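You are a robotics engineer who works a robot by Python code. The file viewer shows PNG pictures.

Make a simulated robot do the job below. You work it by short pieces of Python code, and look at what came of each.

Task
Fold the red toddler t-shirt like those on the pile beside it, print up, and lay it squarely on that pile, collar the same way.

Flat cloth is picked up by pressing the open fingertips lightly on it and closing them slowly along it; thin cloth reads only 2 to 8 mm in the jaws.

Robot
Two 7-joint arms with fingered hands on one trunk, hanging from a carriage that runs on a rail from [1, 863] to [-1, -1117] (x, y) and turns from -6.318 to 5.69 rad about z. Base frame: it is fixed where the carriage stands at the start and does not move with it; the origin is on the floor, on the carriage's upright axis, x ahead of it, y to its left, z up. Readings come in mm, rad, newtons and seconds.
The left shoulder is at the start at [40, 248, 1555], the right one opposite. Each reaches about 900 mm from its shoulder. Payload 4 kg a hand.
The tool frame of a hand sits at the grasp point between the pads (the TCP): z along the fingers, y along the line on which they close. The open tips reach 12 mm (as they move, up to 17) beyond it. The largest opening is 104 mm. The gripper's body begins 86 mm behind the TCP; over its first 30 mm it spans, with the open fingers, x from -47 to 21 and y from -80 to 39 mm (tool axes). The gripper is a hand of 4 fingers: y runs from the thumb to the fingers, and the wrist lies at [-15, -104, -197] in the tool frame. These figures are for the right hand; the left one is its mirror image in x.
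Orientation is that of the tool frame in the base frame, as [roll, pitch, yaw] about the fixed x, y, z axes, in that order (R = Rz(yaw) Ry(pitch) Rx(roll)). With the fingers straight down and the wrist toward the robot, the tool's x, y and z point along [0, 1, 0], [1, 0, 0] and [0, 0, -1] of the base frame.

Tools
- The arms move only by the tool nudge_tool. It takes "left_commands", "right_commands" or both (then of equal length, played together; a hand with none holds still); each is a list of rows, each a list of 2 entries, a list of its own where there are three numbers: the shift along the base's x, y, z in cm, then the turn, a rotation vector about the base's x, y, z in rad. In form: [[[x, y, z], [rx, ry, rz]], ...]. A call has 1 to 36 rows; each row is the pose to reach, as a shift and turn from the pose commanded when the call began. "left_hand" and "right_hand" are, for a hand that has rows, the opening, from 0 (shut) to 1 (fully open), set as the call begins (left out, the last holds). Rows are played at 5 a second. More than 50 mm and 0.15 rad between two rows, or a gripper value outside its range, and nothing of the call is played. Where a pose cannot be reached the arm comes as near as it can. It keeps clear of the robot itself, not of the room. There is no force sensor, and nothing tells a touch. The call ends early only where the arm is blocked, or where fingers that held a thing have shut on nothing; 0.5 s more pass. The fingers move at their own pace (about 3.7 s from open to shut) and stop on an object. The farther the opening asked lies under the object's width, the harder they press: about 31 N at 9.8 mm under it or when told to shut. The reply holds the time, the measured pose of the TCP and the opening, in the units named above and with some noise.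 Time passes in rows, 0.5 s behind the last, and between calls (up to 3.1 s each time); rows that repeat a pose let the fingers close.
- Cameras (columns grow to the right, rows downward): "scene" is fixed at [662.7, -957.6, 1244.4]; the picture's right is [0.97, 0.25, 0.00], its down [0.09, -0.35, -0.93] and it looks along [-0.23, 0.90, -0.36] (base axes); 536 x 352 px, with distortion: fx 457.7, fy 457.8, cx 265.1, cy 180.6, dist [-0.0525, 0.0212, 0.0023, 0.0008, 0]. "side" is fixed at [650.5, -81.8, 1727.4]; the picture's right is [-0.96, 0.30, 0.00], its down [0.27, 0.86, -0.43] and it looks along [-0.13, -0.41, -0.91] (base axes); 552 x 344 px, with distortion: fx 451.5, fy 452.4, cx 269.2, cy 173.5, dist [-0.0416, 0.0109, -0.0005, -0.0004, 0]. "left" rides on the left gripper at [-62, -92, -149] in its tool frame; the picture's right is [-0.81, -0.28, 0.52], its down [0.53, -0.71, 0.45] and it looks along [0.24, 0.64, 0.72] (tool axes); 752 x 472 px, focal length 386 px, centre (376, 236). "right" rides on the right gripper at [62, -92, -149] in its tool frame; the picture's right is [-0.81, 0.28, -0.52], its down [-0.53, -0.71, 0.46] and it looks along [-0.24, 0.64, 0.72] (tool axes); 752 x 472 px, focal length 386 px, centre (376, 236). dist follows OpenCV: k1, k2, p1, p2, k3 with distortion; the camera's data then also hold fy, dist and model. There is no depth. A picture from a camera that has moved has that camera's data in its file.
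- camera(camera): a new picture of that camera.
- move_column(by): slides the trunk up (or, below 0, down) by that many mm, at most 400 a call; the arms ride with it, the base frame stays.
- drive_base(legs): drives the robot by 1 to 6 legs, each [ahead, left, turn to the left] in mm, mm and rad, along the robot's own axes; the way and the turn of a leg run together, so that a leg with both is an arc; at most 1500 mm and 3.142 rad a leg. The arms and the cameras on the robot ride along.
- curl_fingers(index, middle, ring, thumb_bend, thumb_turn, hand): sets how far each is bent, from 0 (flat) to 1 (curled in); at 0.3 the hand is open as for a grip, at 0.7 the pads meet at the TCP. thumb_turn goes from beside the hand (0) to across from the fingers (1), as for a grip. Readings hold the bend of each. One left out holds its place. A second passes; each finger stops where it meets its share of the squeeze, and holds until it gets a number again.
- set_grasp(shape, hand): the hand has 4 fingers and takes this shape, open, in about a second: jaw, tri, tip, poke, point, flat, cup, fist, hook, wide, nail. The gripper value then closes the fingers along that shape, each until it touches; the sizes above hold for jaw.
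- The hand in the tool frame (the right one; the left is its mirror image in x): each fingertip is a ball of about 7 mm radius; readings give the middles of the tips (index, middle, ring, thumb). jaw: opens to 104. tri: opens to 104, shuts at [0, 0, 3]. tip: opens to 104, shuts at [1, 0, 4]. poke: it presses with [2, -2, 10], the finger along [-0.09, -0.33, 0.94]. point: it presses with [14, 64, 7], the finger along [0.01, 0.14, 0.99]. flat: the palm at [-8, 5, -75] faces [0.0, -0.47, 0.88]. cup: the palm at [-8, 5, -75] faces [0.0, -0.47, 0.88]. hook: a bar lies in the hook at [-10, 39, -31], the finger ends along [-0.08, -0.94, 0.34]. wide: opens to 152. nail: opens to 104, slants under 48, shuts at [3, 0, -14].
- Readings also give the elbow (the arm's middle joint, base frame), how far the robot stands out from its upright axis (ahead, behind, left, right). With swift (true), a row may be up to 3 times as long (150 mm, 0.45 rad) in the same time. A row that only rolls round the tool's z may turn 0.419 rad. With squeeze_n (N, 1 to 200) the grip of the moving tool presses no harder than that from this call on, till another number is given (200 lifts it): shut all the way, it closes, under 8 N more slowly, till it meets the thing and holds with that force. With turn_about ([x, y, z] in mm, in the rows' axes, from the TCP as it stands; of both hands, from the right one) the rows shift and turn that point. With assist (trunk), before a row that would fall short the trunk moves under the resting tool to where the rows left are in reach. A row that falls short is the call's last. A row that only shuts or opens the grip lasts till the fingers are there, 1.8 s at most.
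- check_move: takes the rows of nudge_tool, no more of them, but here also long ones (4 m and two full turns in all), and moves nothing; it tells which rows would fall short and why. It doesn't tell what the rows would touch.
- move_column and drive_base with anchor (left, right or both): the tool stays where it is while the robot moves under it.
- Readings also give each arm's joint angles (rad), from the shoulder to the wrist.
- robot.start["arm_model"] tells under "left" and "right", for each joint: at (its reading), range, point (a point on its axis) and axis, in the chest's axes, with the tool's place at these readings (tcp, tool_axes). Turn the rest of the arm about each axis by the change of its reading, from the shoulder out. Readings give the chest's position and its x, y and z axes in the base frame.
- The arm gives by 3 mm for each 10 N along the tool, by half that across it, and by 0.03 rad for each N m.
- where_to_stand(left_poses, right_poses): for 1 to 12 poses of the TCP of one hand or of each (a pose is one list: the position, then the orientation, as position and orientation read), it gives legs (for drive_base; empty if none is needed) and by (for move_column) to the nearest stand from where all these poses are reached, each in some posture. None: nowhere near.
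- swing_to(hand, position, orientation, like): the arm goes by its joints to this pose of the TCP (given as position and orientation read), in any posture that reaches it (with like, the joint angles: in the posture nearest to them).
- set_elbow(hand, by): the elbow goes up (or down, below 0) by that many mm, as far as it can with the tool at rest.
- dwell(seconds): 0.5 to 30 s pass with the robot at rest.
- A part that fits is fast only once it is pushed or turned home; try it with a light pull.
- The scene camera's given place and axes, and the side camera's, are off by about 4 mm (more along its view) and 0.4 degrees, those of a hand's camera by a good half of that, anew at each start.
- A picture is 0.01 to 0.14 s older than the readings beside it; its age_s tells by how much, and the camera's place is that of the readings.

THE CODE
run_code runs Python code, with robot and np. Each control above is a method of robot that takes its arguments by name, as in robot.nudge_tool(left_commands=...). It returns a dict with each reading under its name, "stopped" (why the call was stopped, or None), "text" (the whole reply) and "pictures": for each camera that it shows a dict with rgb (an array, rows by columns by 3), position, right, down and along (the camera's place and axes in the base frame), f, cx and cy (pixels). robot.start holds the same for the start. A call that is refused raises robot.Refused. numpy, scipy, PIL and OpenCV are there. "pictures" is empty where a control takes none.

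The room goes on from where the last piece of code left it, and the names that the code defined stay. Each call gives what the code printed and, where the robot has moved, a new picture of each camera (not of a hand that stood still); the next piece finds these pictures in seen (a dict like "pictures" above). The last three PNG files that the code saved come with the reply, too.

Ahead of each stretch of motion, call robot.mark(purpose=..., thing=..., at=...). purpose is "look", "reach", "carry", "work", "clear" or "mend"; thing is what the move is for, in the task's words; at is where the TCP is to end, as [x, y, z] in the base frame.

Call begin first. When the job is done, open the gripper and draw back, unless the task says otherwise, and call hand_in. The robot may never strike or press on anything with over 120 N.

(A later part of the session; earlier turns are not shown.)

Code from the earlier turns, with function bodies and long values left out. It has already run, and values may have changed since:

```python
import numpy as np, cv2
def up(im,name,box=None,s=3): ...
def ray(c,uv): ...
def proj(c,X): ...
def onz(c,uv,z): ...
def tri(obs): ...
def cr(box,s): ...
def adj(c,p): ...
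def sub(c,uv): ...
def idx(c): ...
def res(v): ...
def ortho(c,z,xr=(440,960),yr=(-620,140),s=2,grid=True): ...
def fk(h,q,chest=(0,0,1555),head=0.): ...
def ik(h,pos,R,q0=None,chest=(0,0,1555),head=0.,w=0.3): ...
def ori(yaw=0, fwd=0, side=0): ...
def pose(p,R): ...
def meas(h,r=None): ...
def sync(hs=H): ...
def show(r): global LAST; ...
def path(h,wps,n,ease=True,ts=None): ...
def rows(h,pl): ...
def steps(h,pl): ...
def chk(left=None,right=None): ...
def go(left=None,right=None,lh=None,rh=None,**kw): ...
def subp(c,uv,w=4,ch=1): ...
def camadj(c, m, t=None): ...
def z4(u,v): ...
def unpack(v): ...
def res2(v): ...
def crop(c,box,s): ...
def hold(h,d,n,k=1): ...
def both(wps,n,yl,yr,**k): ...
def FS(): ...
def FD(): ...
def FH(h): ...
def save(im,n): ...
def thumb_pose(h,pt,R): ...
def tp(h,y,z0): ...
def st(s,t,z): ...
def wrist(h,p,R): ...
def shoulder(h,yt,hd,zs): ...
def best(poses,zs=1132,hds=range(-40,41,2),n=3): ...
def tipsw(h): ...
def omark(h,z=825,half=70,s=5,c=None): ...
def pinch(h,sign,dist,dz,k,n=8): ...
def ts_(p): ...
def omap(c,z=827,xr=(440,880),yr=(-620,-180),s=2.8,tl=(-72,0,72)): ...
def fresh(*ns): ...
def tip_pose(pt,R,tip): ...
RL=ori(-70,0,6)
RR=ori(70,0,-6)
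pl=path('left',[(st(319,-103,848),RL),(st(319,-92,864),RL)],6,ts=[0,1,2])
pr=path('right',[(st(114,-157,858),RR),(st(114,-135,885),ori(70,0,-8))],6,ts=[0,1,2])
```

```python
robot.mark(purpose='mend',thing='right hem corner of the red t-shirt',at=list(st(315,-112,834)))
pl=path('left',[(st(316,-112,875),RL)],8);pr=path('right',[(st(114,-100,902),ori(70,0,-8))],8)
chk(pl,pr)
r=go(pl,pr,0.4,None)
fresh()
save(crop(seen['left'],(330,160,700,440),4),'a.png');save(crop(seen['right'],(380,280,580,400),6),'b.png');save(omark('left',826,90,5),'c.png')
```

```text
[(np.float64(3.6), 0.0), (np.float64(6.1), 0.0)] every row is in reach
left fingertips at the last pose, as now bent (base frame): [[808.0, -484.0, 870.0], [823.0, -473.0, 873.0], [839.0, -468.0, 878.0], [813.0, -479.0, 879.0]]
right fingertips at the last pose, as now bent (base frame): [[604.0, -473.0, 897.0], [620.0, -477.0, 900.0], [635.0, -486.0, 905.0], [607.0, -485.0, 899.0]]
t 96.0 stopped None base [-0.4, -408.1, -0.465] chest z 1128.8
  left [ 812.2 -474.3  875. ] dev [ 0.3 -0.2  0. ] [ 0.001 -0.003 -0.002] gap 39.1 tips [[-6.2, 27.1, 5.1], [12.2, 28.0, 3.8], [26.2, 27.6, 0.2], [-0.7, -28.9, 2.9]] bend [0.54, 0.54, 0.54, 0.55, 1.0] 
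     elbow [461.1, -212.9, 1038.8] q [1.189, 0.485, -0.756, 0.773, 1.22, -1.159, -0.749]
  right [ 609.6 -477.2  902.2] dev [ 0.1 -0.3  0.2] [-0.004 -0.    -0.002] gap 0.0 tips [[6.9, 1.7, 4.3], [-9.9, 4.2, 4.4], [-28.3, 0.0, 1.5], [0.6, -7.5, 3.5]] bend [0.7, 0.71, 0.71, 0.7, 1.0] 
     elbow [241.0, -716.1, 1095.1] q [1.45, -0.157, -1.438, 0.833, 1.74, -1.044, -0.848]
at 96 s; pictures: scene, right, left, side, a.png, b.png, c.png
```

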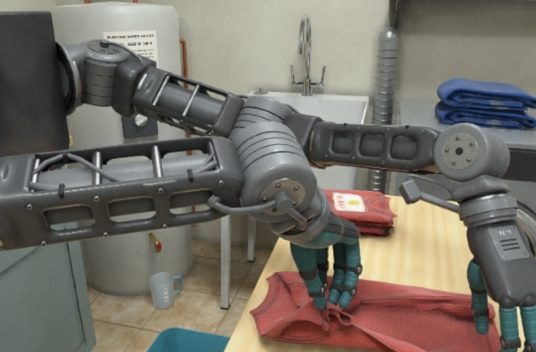

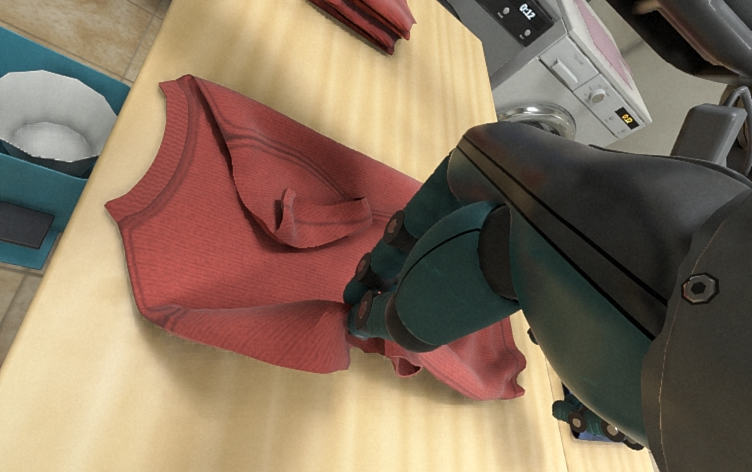

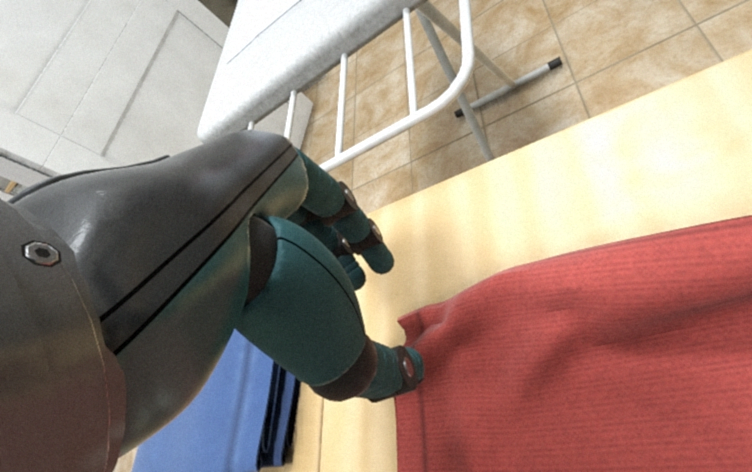

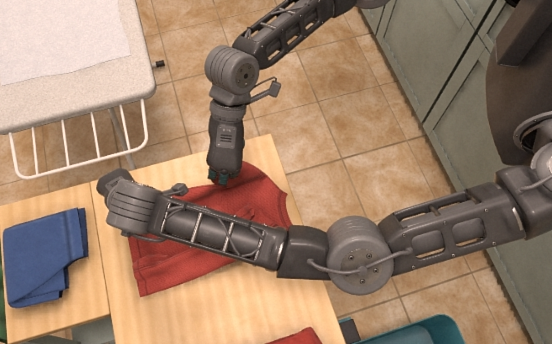

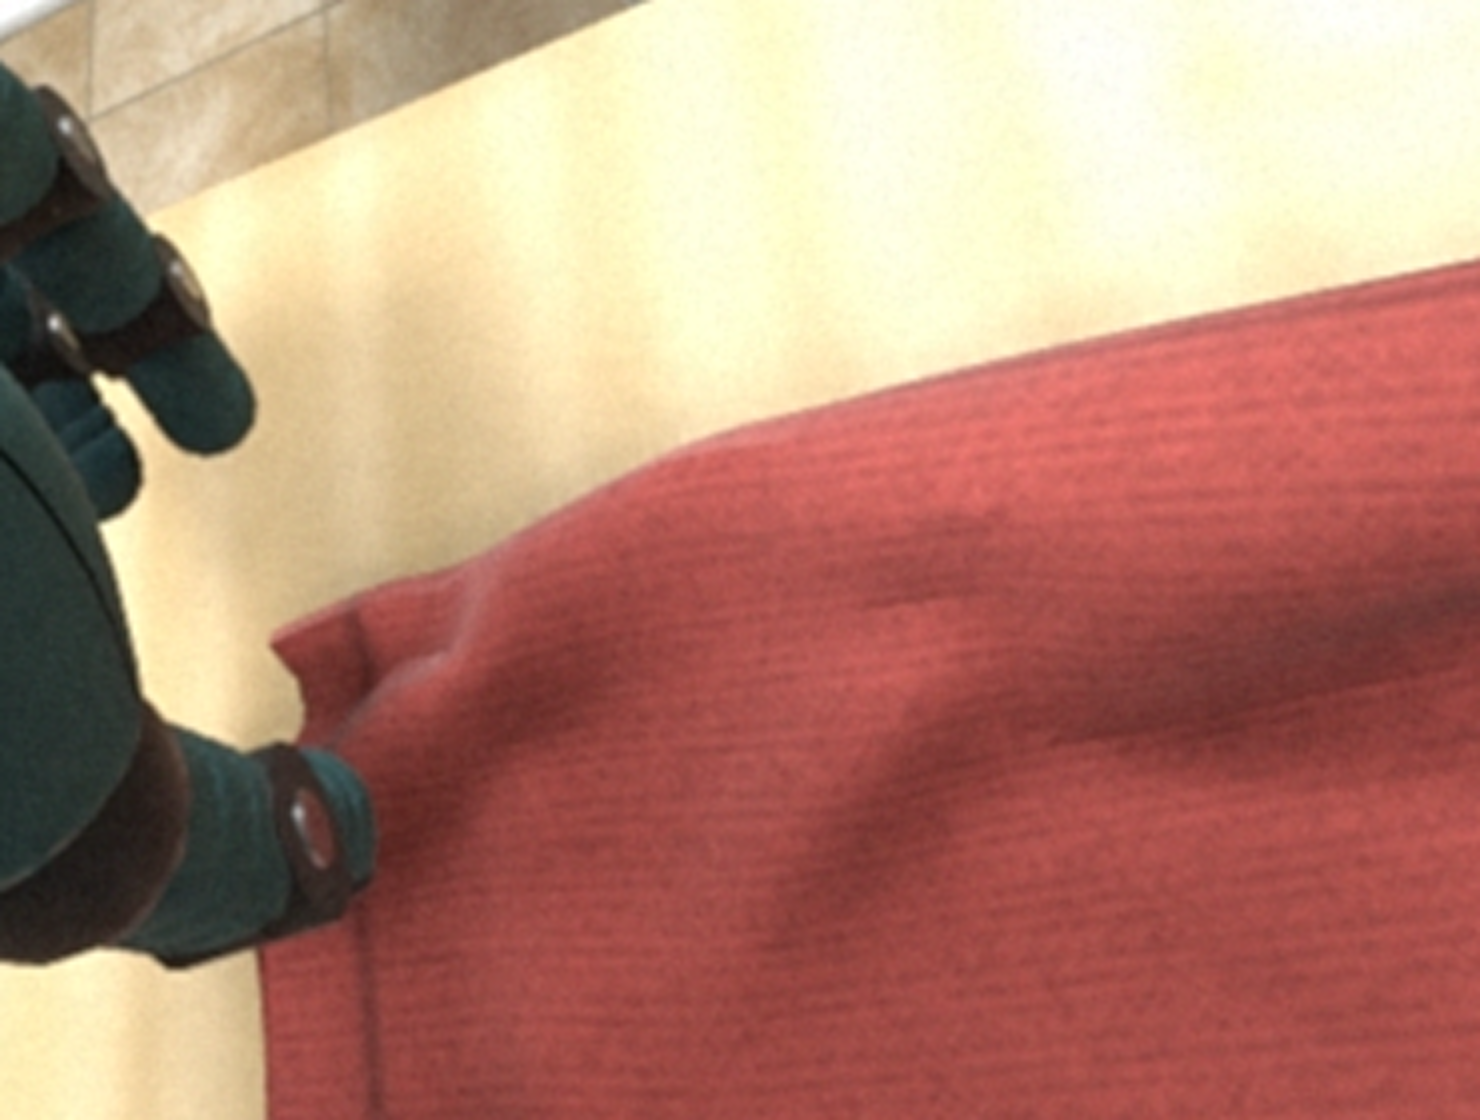

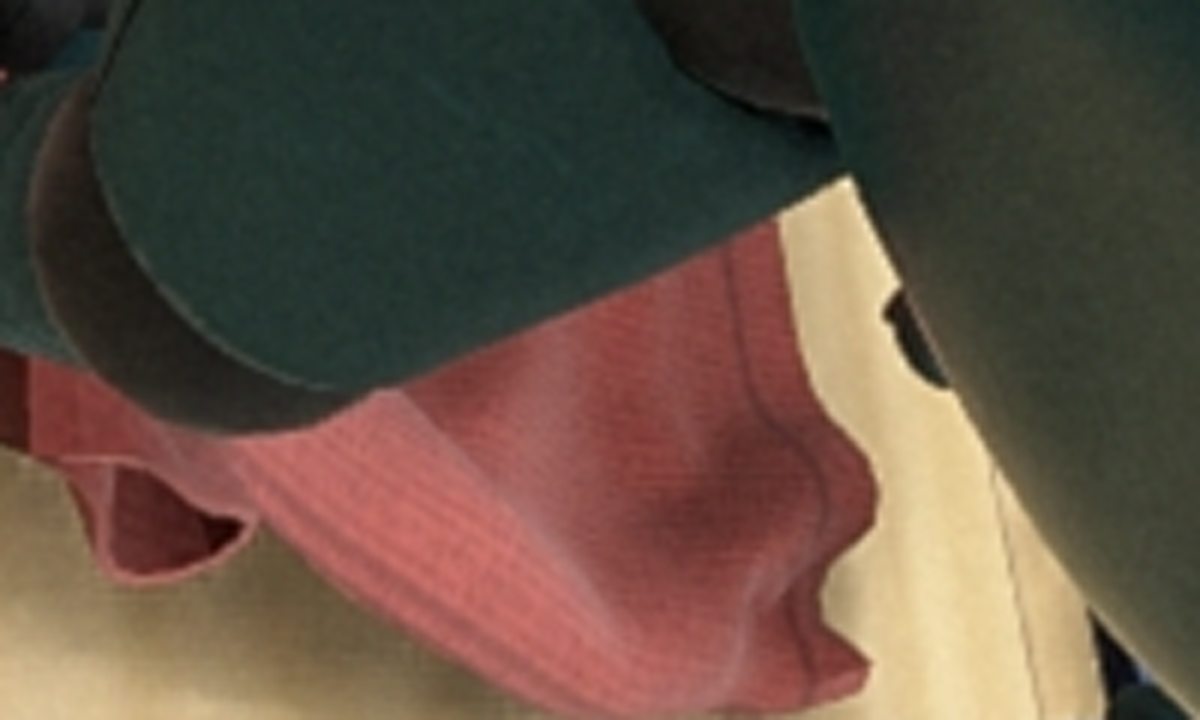

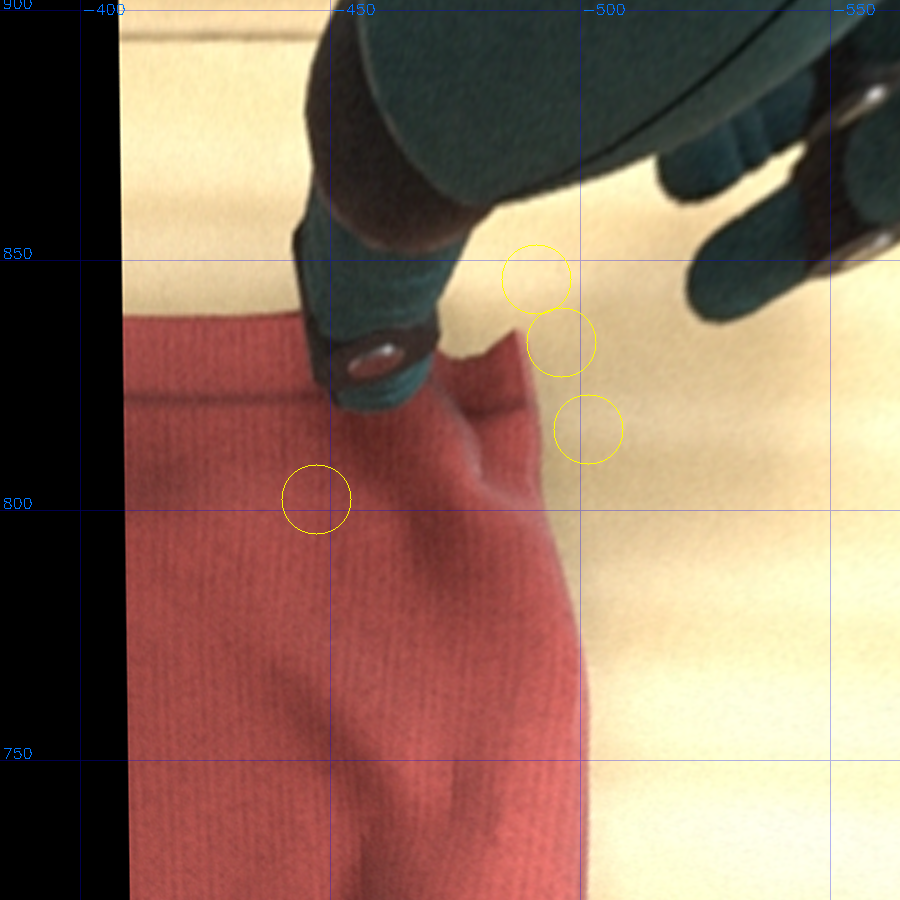

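```python
robot.mark(purpose='work',thing='red t-shirt: fold the right side onto its back',at=list(st(114,-22,862)))
pr=path('right',[(st(114,-62,896),ori(70,0,-9)),(st(114,-24,864),ori(70,0,-10))],9)
chk(None,pr)
r=go(None,pr)
fresh()
save(crop(seen['left'],(330,160,752,472),3.5),'a.png');save(omap(FH('right'),830,(460,880),(-560,-260),3),'b.png');save(omark('left',826,90,5),'c.png')
```

```text
[(np.float64(11.9), 0.005)] every row is in reach
right fingertips at the last pose, as now bent (base frame): [[599.0, -397.0, 859.0], [615.0, -401.0, 862.0], [630.0, -411.0, 868.0], [601.0, -409.0, 861.0]]
t 98.2 stopped None base [-0.4, -408.1, -0.465] chest z 1128.7
  left [ 812.  -474.2  874.9] dev [ 0.1 -0.1 -0.1] [ 0.001 -0.003 -0.002] gap 39.1 tips [[-6.2, 27.1, 5.1], [12.2, 28.0, 3.8], [26.2, 27.6, 0.2], [-0.7, -28.9, 2.9]] bend [0.54, 0.54, 0.54, 0.55, 1.0] 
     elbow [461.1, -212.9, 1038.8] q [1.189, 0.485, -0.756, 0.773, 1.22, -1.159, -0.749]
  right [ 602.9 -400.9  863.6] dev [-1.1  0.2 -0.4] [-0.001  0.003  0.   ] gap 0.0 tips [[6.9, 1.7, 4.3], [-9.9, 4.2, 4.4], [-28.3, 0.0, 1.5], [0.6, -7.5, 3.5]] bend [0.7, 0.71, 0.71, 0.7, 1.0] 
     elbow [245.9, -670.0, 1081.0] q [1.408, -0.297, -1.524, 0.785, 1.686, -0.92, -0.768]
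at 98 s; pictures: scene, right, side, a.png, b.png, c.png
```

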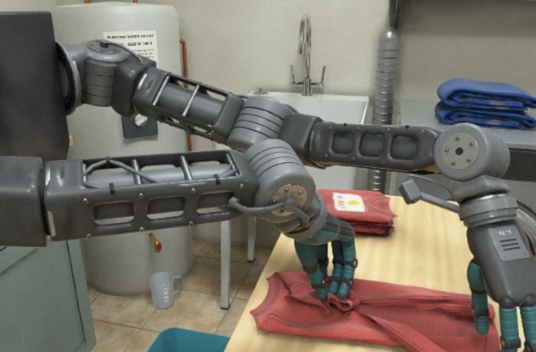

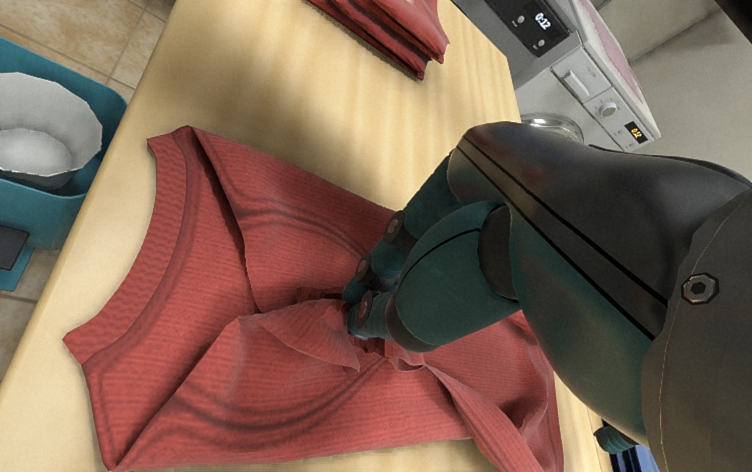

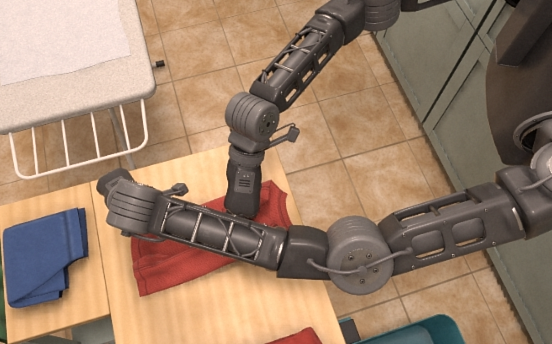

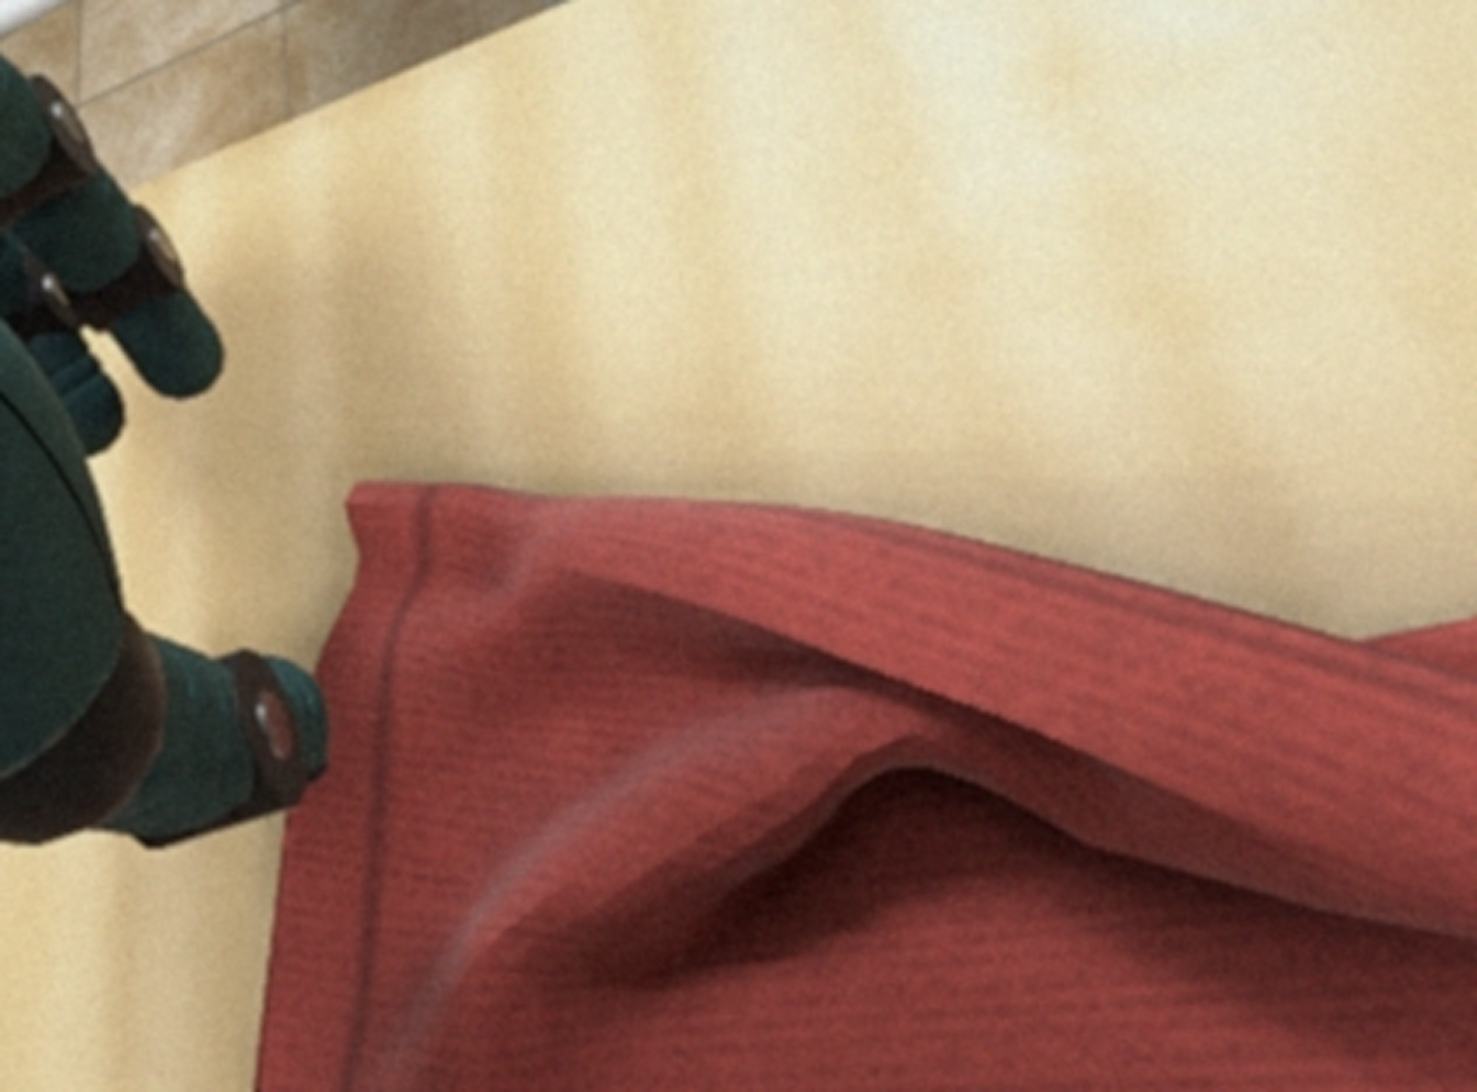

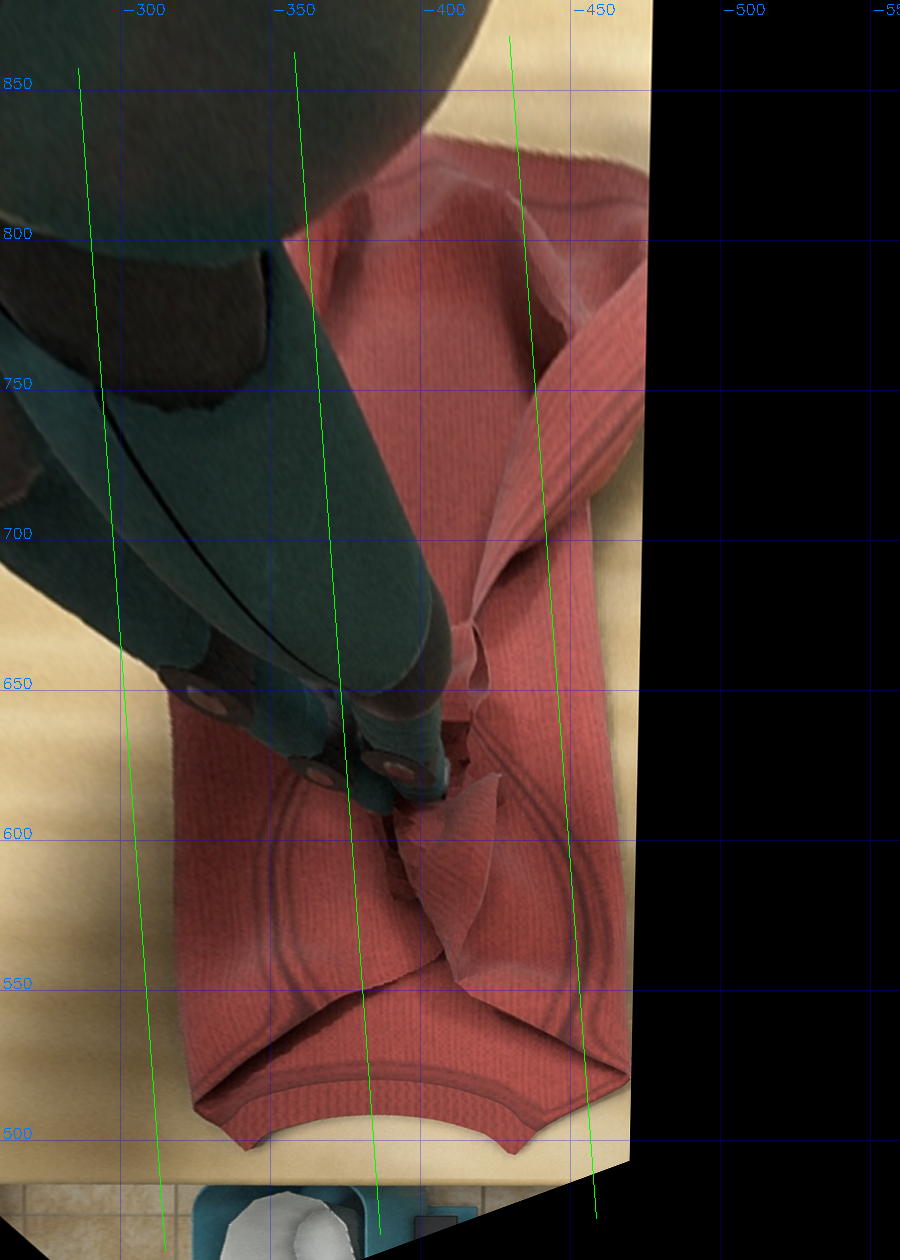

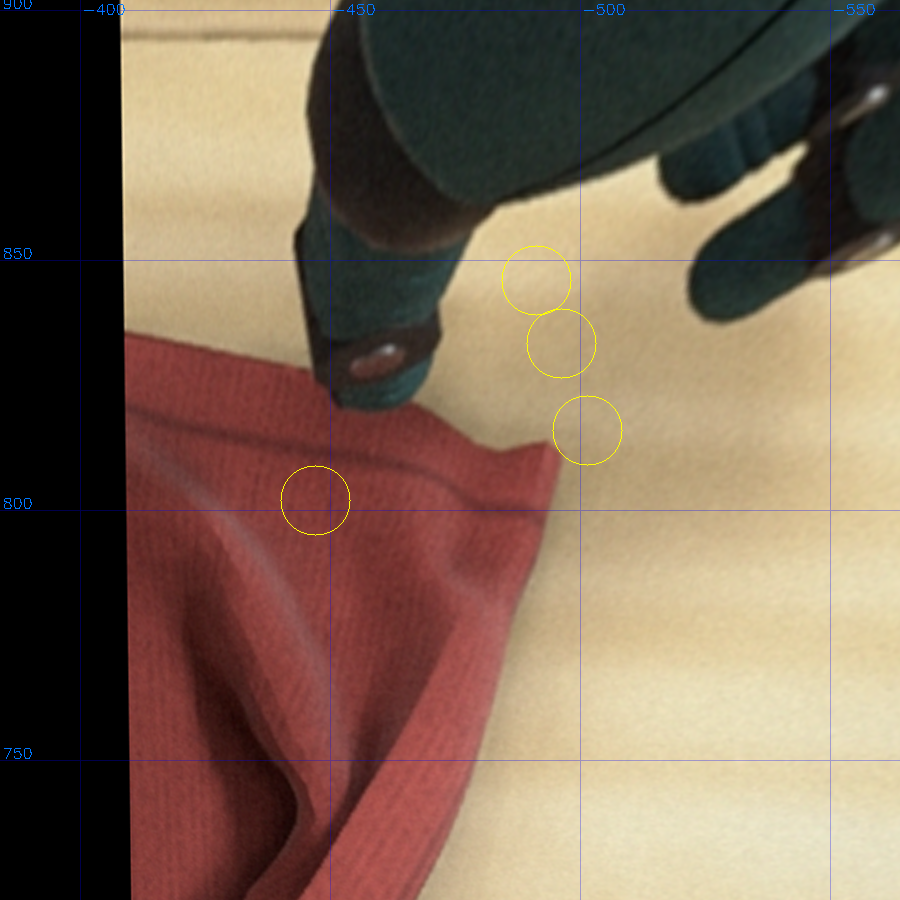

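```python
robot.mark(purpose='mend',thing='right hem corner of the red t-shirt',at=[794,-466,834])
RL=ori(-65,0,2)
pl=path('left',[((797,-468,858),RL),((793.5,-465.5,834),RL)],8,ts=[0,1,2.2])
chk(pl,None)
r=go(pl,None,0.33,None)
fresh('left');save(crop(seen['left'],(300,200,560,420),5),'a.png')
```

```text
[(np.float64(7.3), 0.035)] every row is in reach
left fingertips at the last pose, as now bent (base frame): [[800.0, -493.0, 829.0], [816.0, -486.0, 831.0], [830.0, -480.0, 835.0], [781.0, -440.0, 831.0]]
t 100.5 stopped None base [-0.4, -408.1, -0.465] chest z 1128.5
  left [ 793.3 -465.6  833.7] dev [-0.2 -0.1 -0.3] [-0.001  0.001 -0.003] gap 31.9 tips [[-6.1, 24.0, 3.8], [11.3, 24.1, 3.6], [26.5, 24.8, 0.3], [0.2, -25.0, 3.0]] bend [0.57, 0.57, 0.57, 0.58, 1.0] 
     elbow [452.2, -190.0, 1013.9] q [1.087, 0.545, -0.773, 0.878, 1.244, -1.11, -0.613]
  right [ 603.3 -401.3  864.1] dev [-0.7 -0.2  0.1] [-0.001  0.001 -0.002] gap 0.0 tips [[6.9, 1.7, 4.3], [-9.9, 4.2, 4.4], [-28.3, 0.0, 1.5], [0.6, -7.5, 3.5]] bend [0.7, 0.71, 0.71, 0.7, 1.0] 
     elbow [246.0, -671.0, 1081.0] q [1.408, -0.297, -1.524, 0.787, 1.686, -0.92, -0.768]
at 101 s; pictures: scene, left, side, a.png
```

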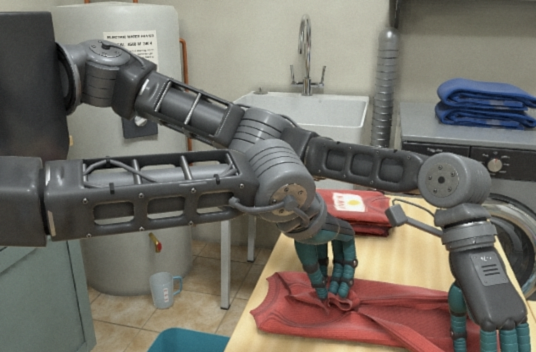

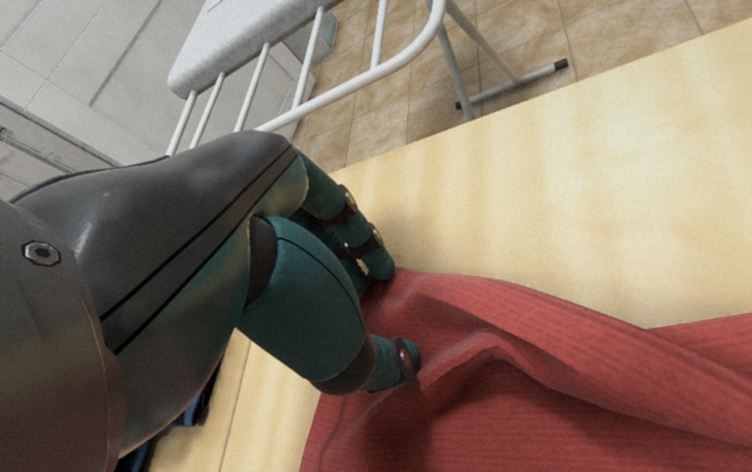

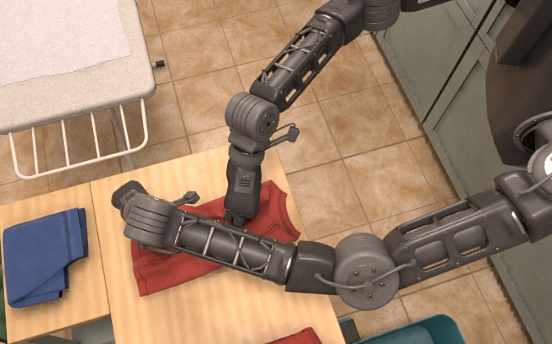

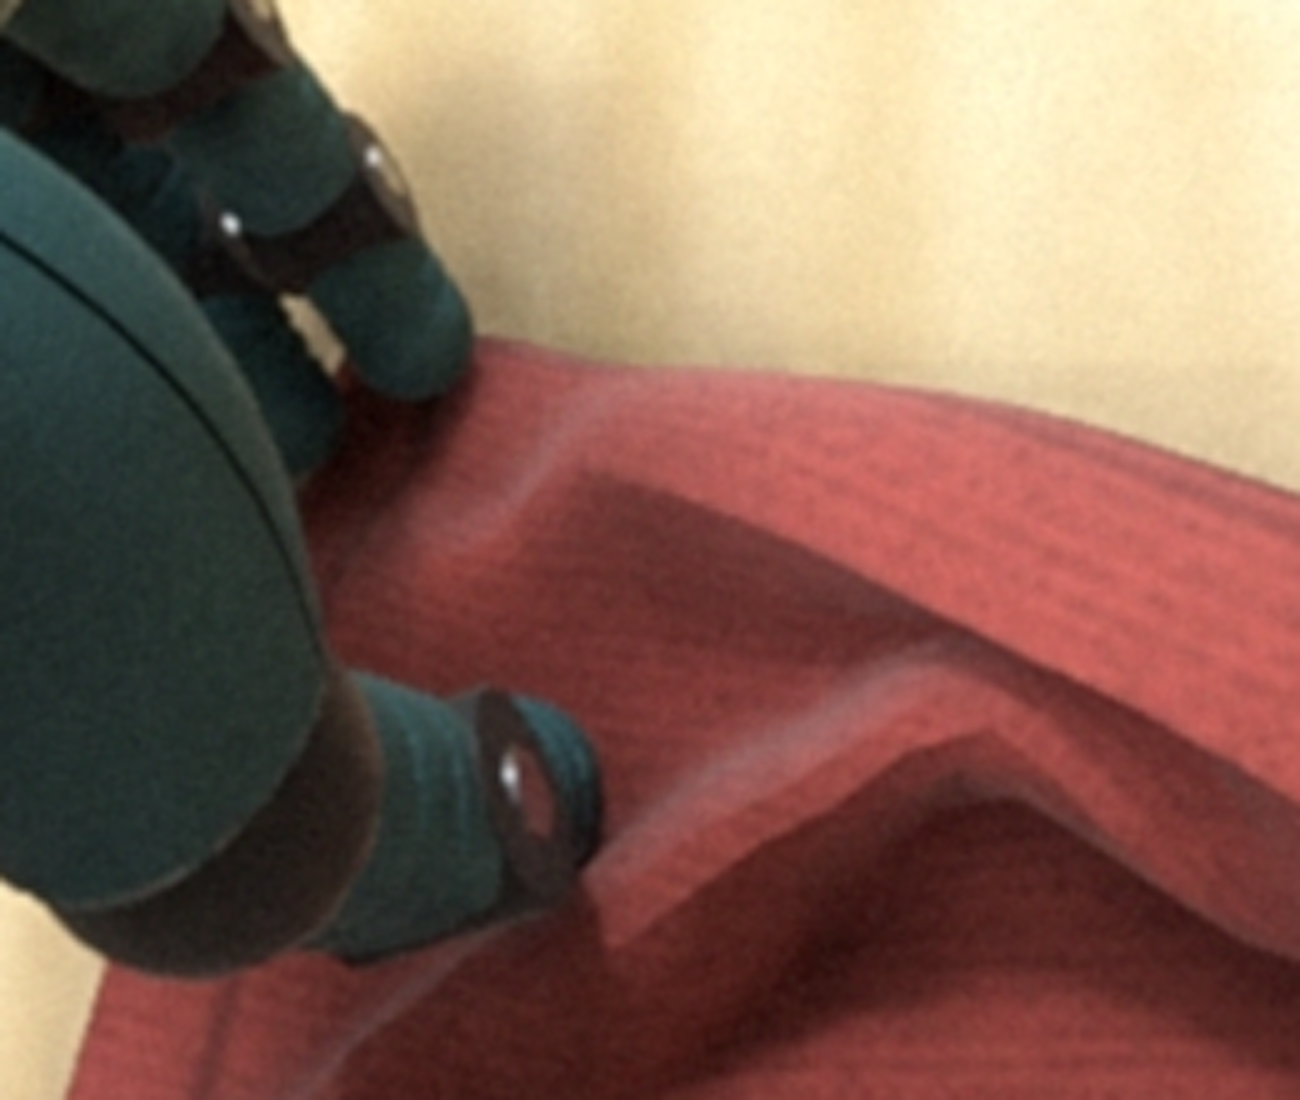

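```python
r=go(pinch('left',-1,3,-1.8,4),None,0,None)
fresh('left');save(crop(seen['left'],(300,200,560,420),5),'a.png')
```

```text
t 102.6 stopped None base [-0.4, -408.1, -0.464] chest z 1128.5
  left [ 792.9 -462.7  832.7] dev [0.7 0.1 0.5] [-0.001 -0.001 -0.003] gap 0.0 tips [[-6.5, 5.0, 5.1], [8.9, 5.1, 4.1], [27.6, -0.4, 0.1], [-1.0, -9.2, 3.6]] bend [0.67, 0.7, 0.72, 0.7, 1.0] 
     elbow [451.0, -187.1, 1012.1] q [1.079, 0.553, -0.77, 0.89, 1.246, -1.11, -0.611]
  right [ 604.1 -401.4  864. ] dev [ 0.1 -0.3  0. ] [-0.001  0.001 -0.002] gap 0.0 tips [[6.9, 1.7, 4.3], [-9.9, 4.2, 4.4], [-28.3, 0.0, 1.5], [0.6, -7.5, 3.5]] bend [0.7, 0.71, 0.71, 0.7, 1.0] 
     elbow [246.0, -671.0, 1081.0] q [1.408, -0.297, -1.524, 0.787, 1.686, -0.92, -0.768]
at 103 s; pictures: scene, left, side, a.png
```

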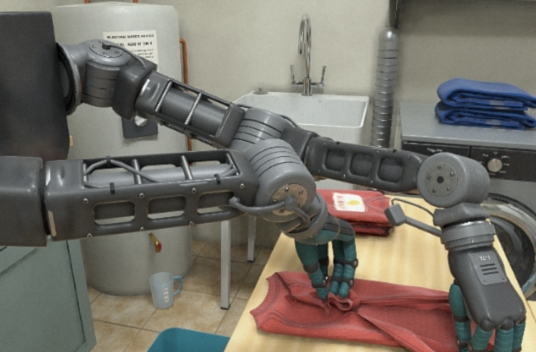

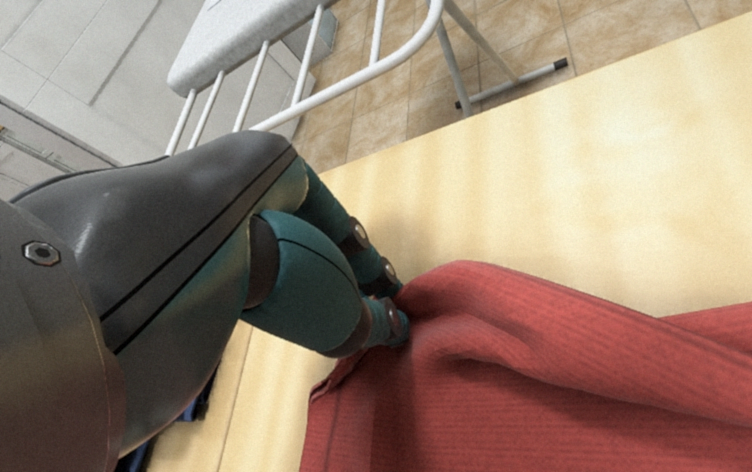

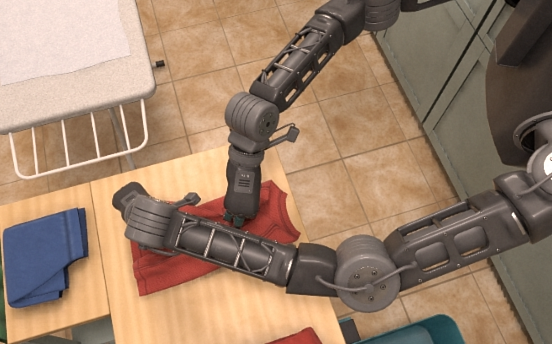

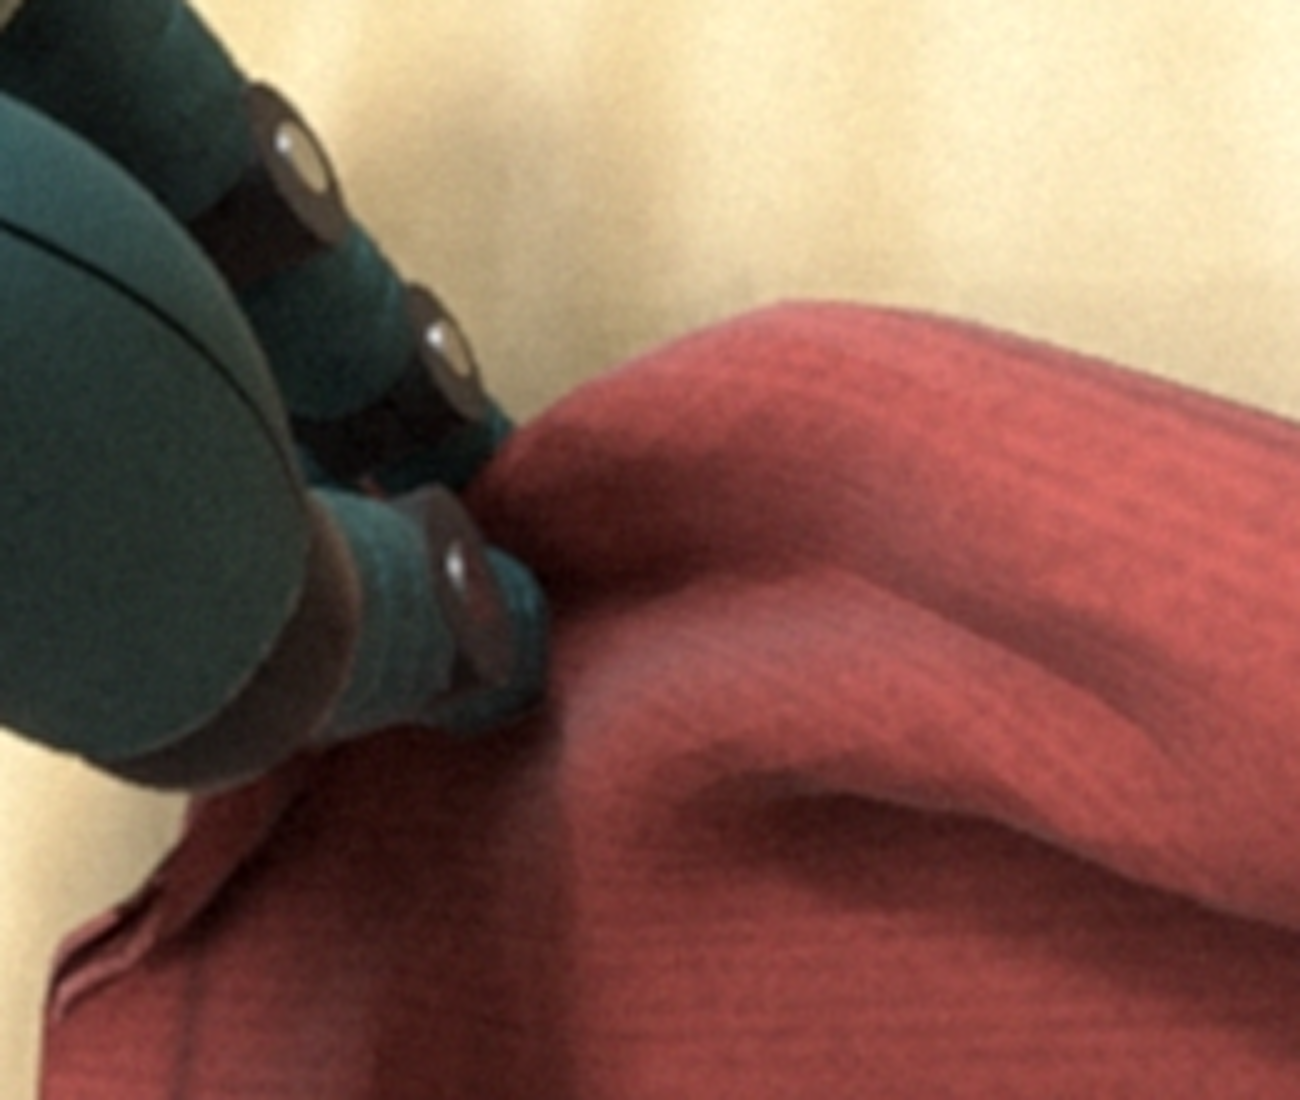

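```python
print(ts_(meas('left')[0]))
robot.mark(purpose='work',thing='red t-shirt: fold the right side onto its back',at=list(st(320,-45,850)))
pl=path('left',[(st(305,-97,852),RL),(st(320,-72,868),ori(-72,0,6))],8,ts=[0,1,2.3])
pr=path('right',[(st(114,-14,863),ori(70,0,-10))],8)
chk(pl,pr)
r=go(pl,pr)
fresh();save(crop(seen['left'],(330,160,752,472),3.5),'a.png');save(omap(FH('right'),830,(460,880),(-560,-260),3),'b.png');save(crop(seen['scene'],(240,240,536,352),5),'c.png')
```

```text
[297.92853805 -99.28638485]
[(np.float64(9.0), 0.039), (np.float64(1.6), 0.0)] every row is in reach
left fingertips at the last pose, as now bent (base frame): [[809.0, -441.0, 862.0], [827.0, -434.0, 865.0], [839.0, -426.0, 871.0], [810.0, -426.0, 864.0]]
right fingertips at the last pose, as now bent (base frame): [[598.0, -387.0, 858.0], [614.0, -391.0, 861.0], [629.0, -401.0, 867.0], [601.0, -399.0, 860.0]]
t 104.8 stopped None base [-0.4, -408.1, -0.465] chest z 1128.5
  left [ 812.9 -434.2  868.2] dev [-0.  -0.3  0.2] [-0.001 -0.001 -0.   ] gap 0.0 tips [[-6.7, 6.2, 4.6], [13.3, 3.8, 3.9], [28.2, -0.7, 0.0], [-1.0, -9.2, 3.6]] bend [0.67, 0.71, 0.72, 0.7, 1.0] 
     elbow [458.0, -183.8, 1032.0] q [1.148, 0.569, -0.742, 0.822, 1.288, -1.182, -0.824]
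  right [ 602.9 -391.2  862.8] dev [-0.3 -0.1 -0.2] [-0.001  0.001 -0.002] gap 0.0 tips [[6.9, 1.7, 4.3], [-9.9, 4.2, 4.4], [-28.3, 0.0, 1.5], [0.6, -7.5, 3.5]] bend [0.7, 0.71, 0.72, 0.7, 1.0] 
     elbow [246.2, -662.0, 1081.2] q [1.405, -0.323, -1.524, 0.766, 1.677, -0.916, -0.761]
at 105 s; pictures: scene, right, left, side, a.png, b.png, c.png
```

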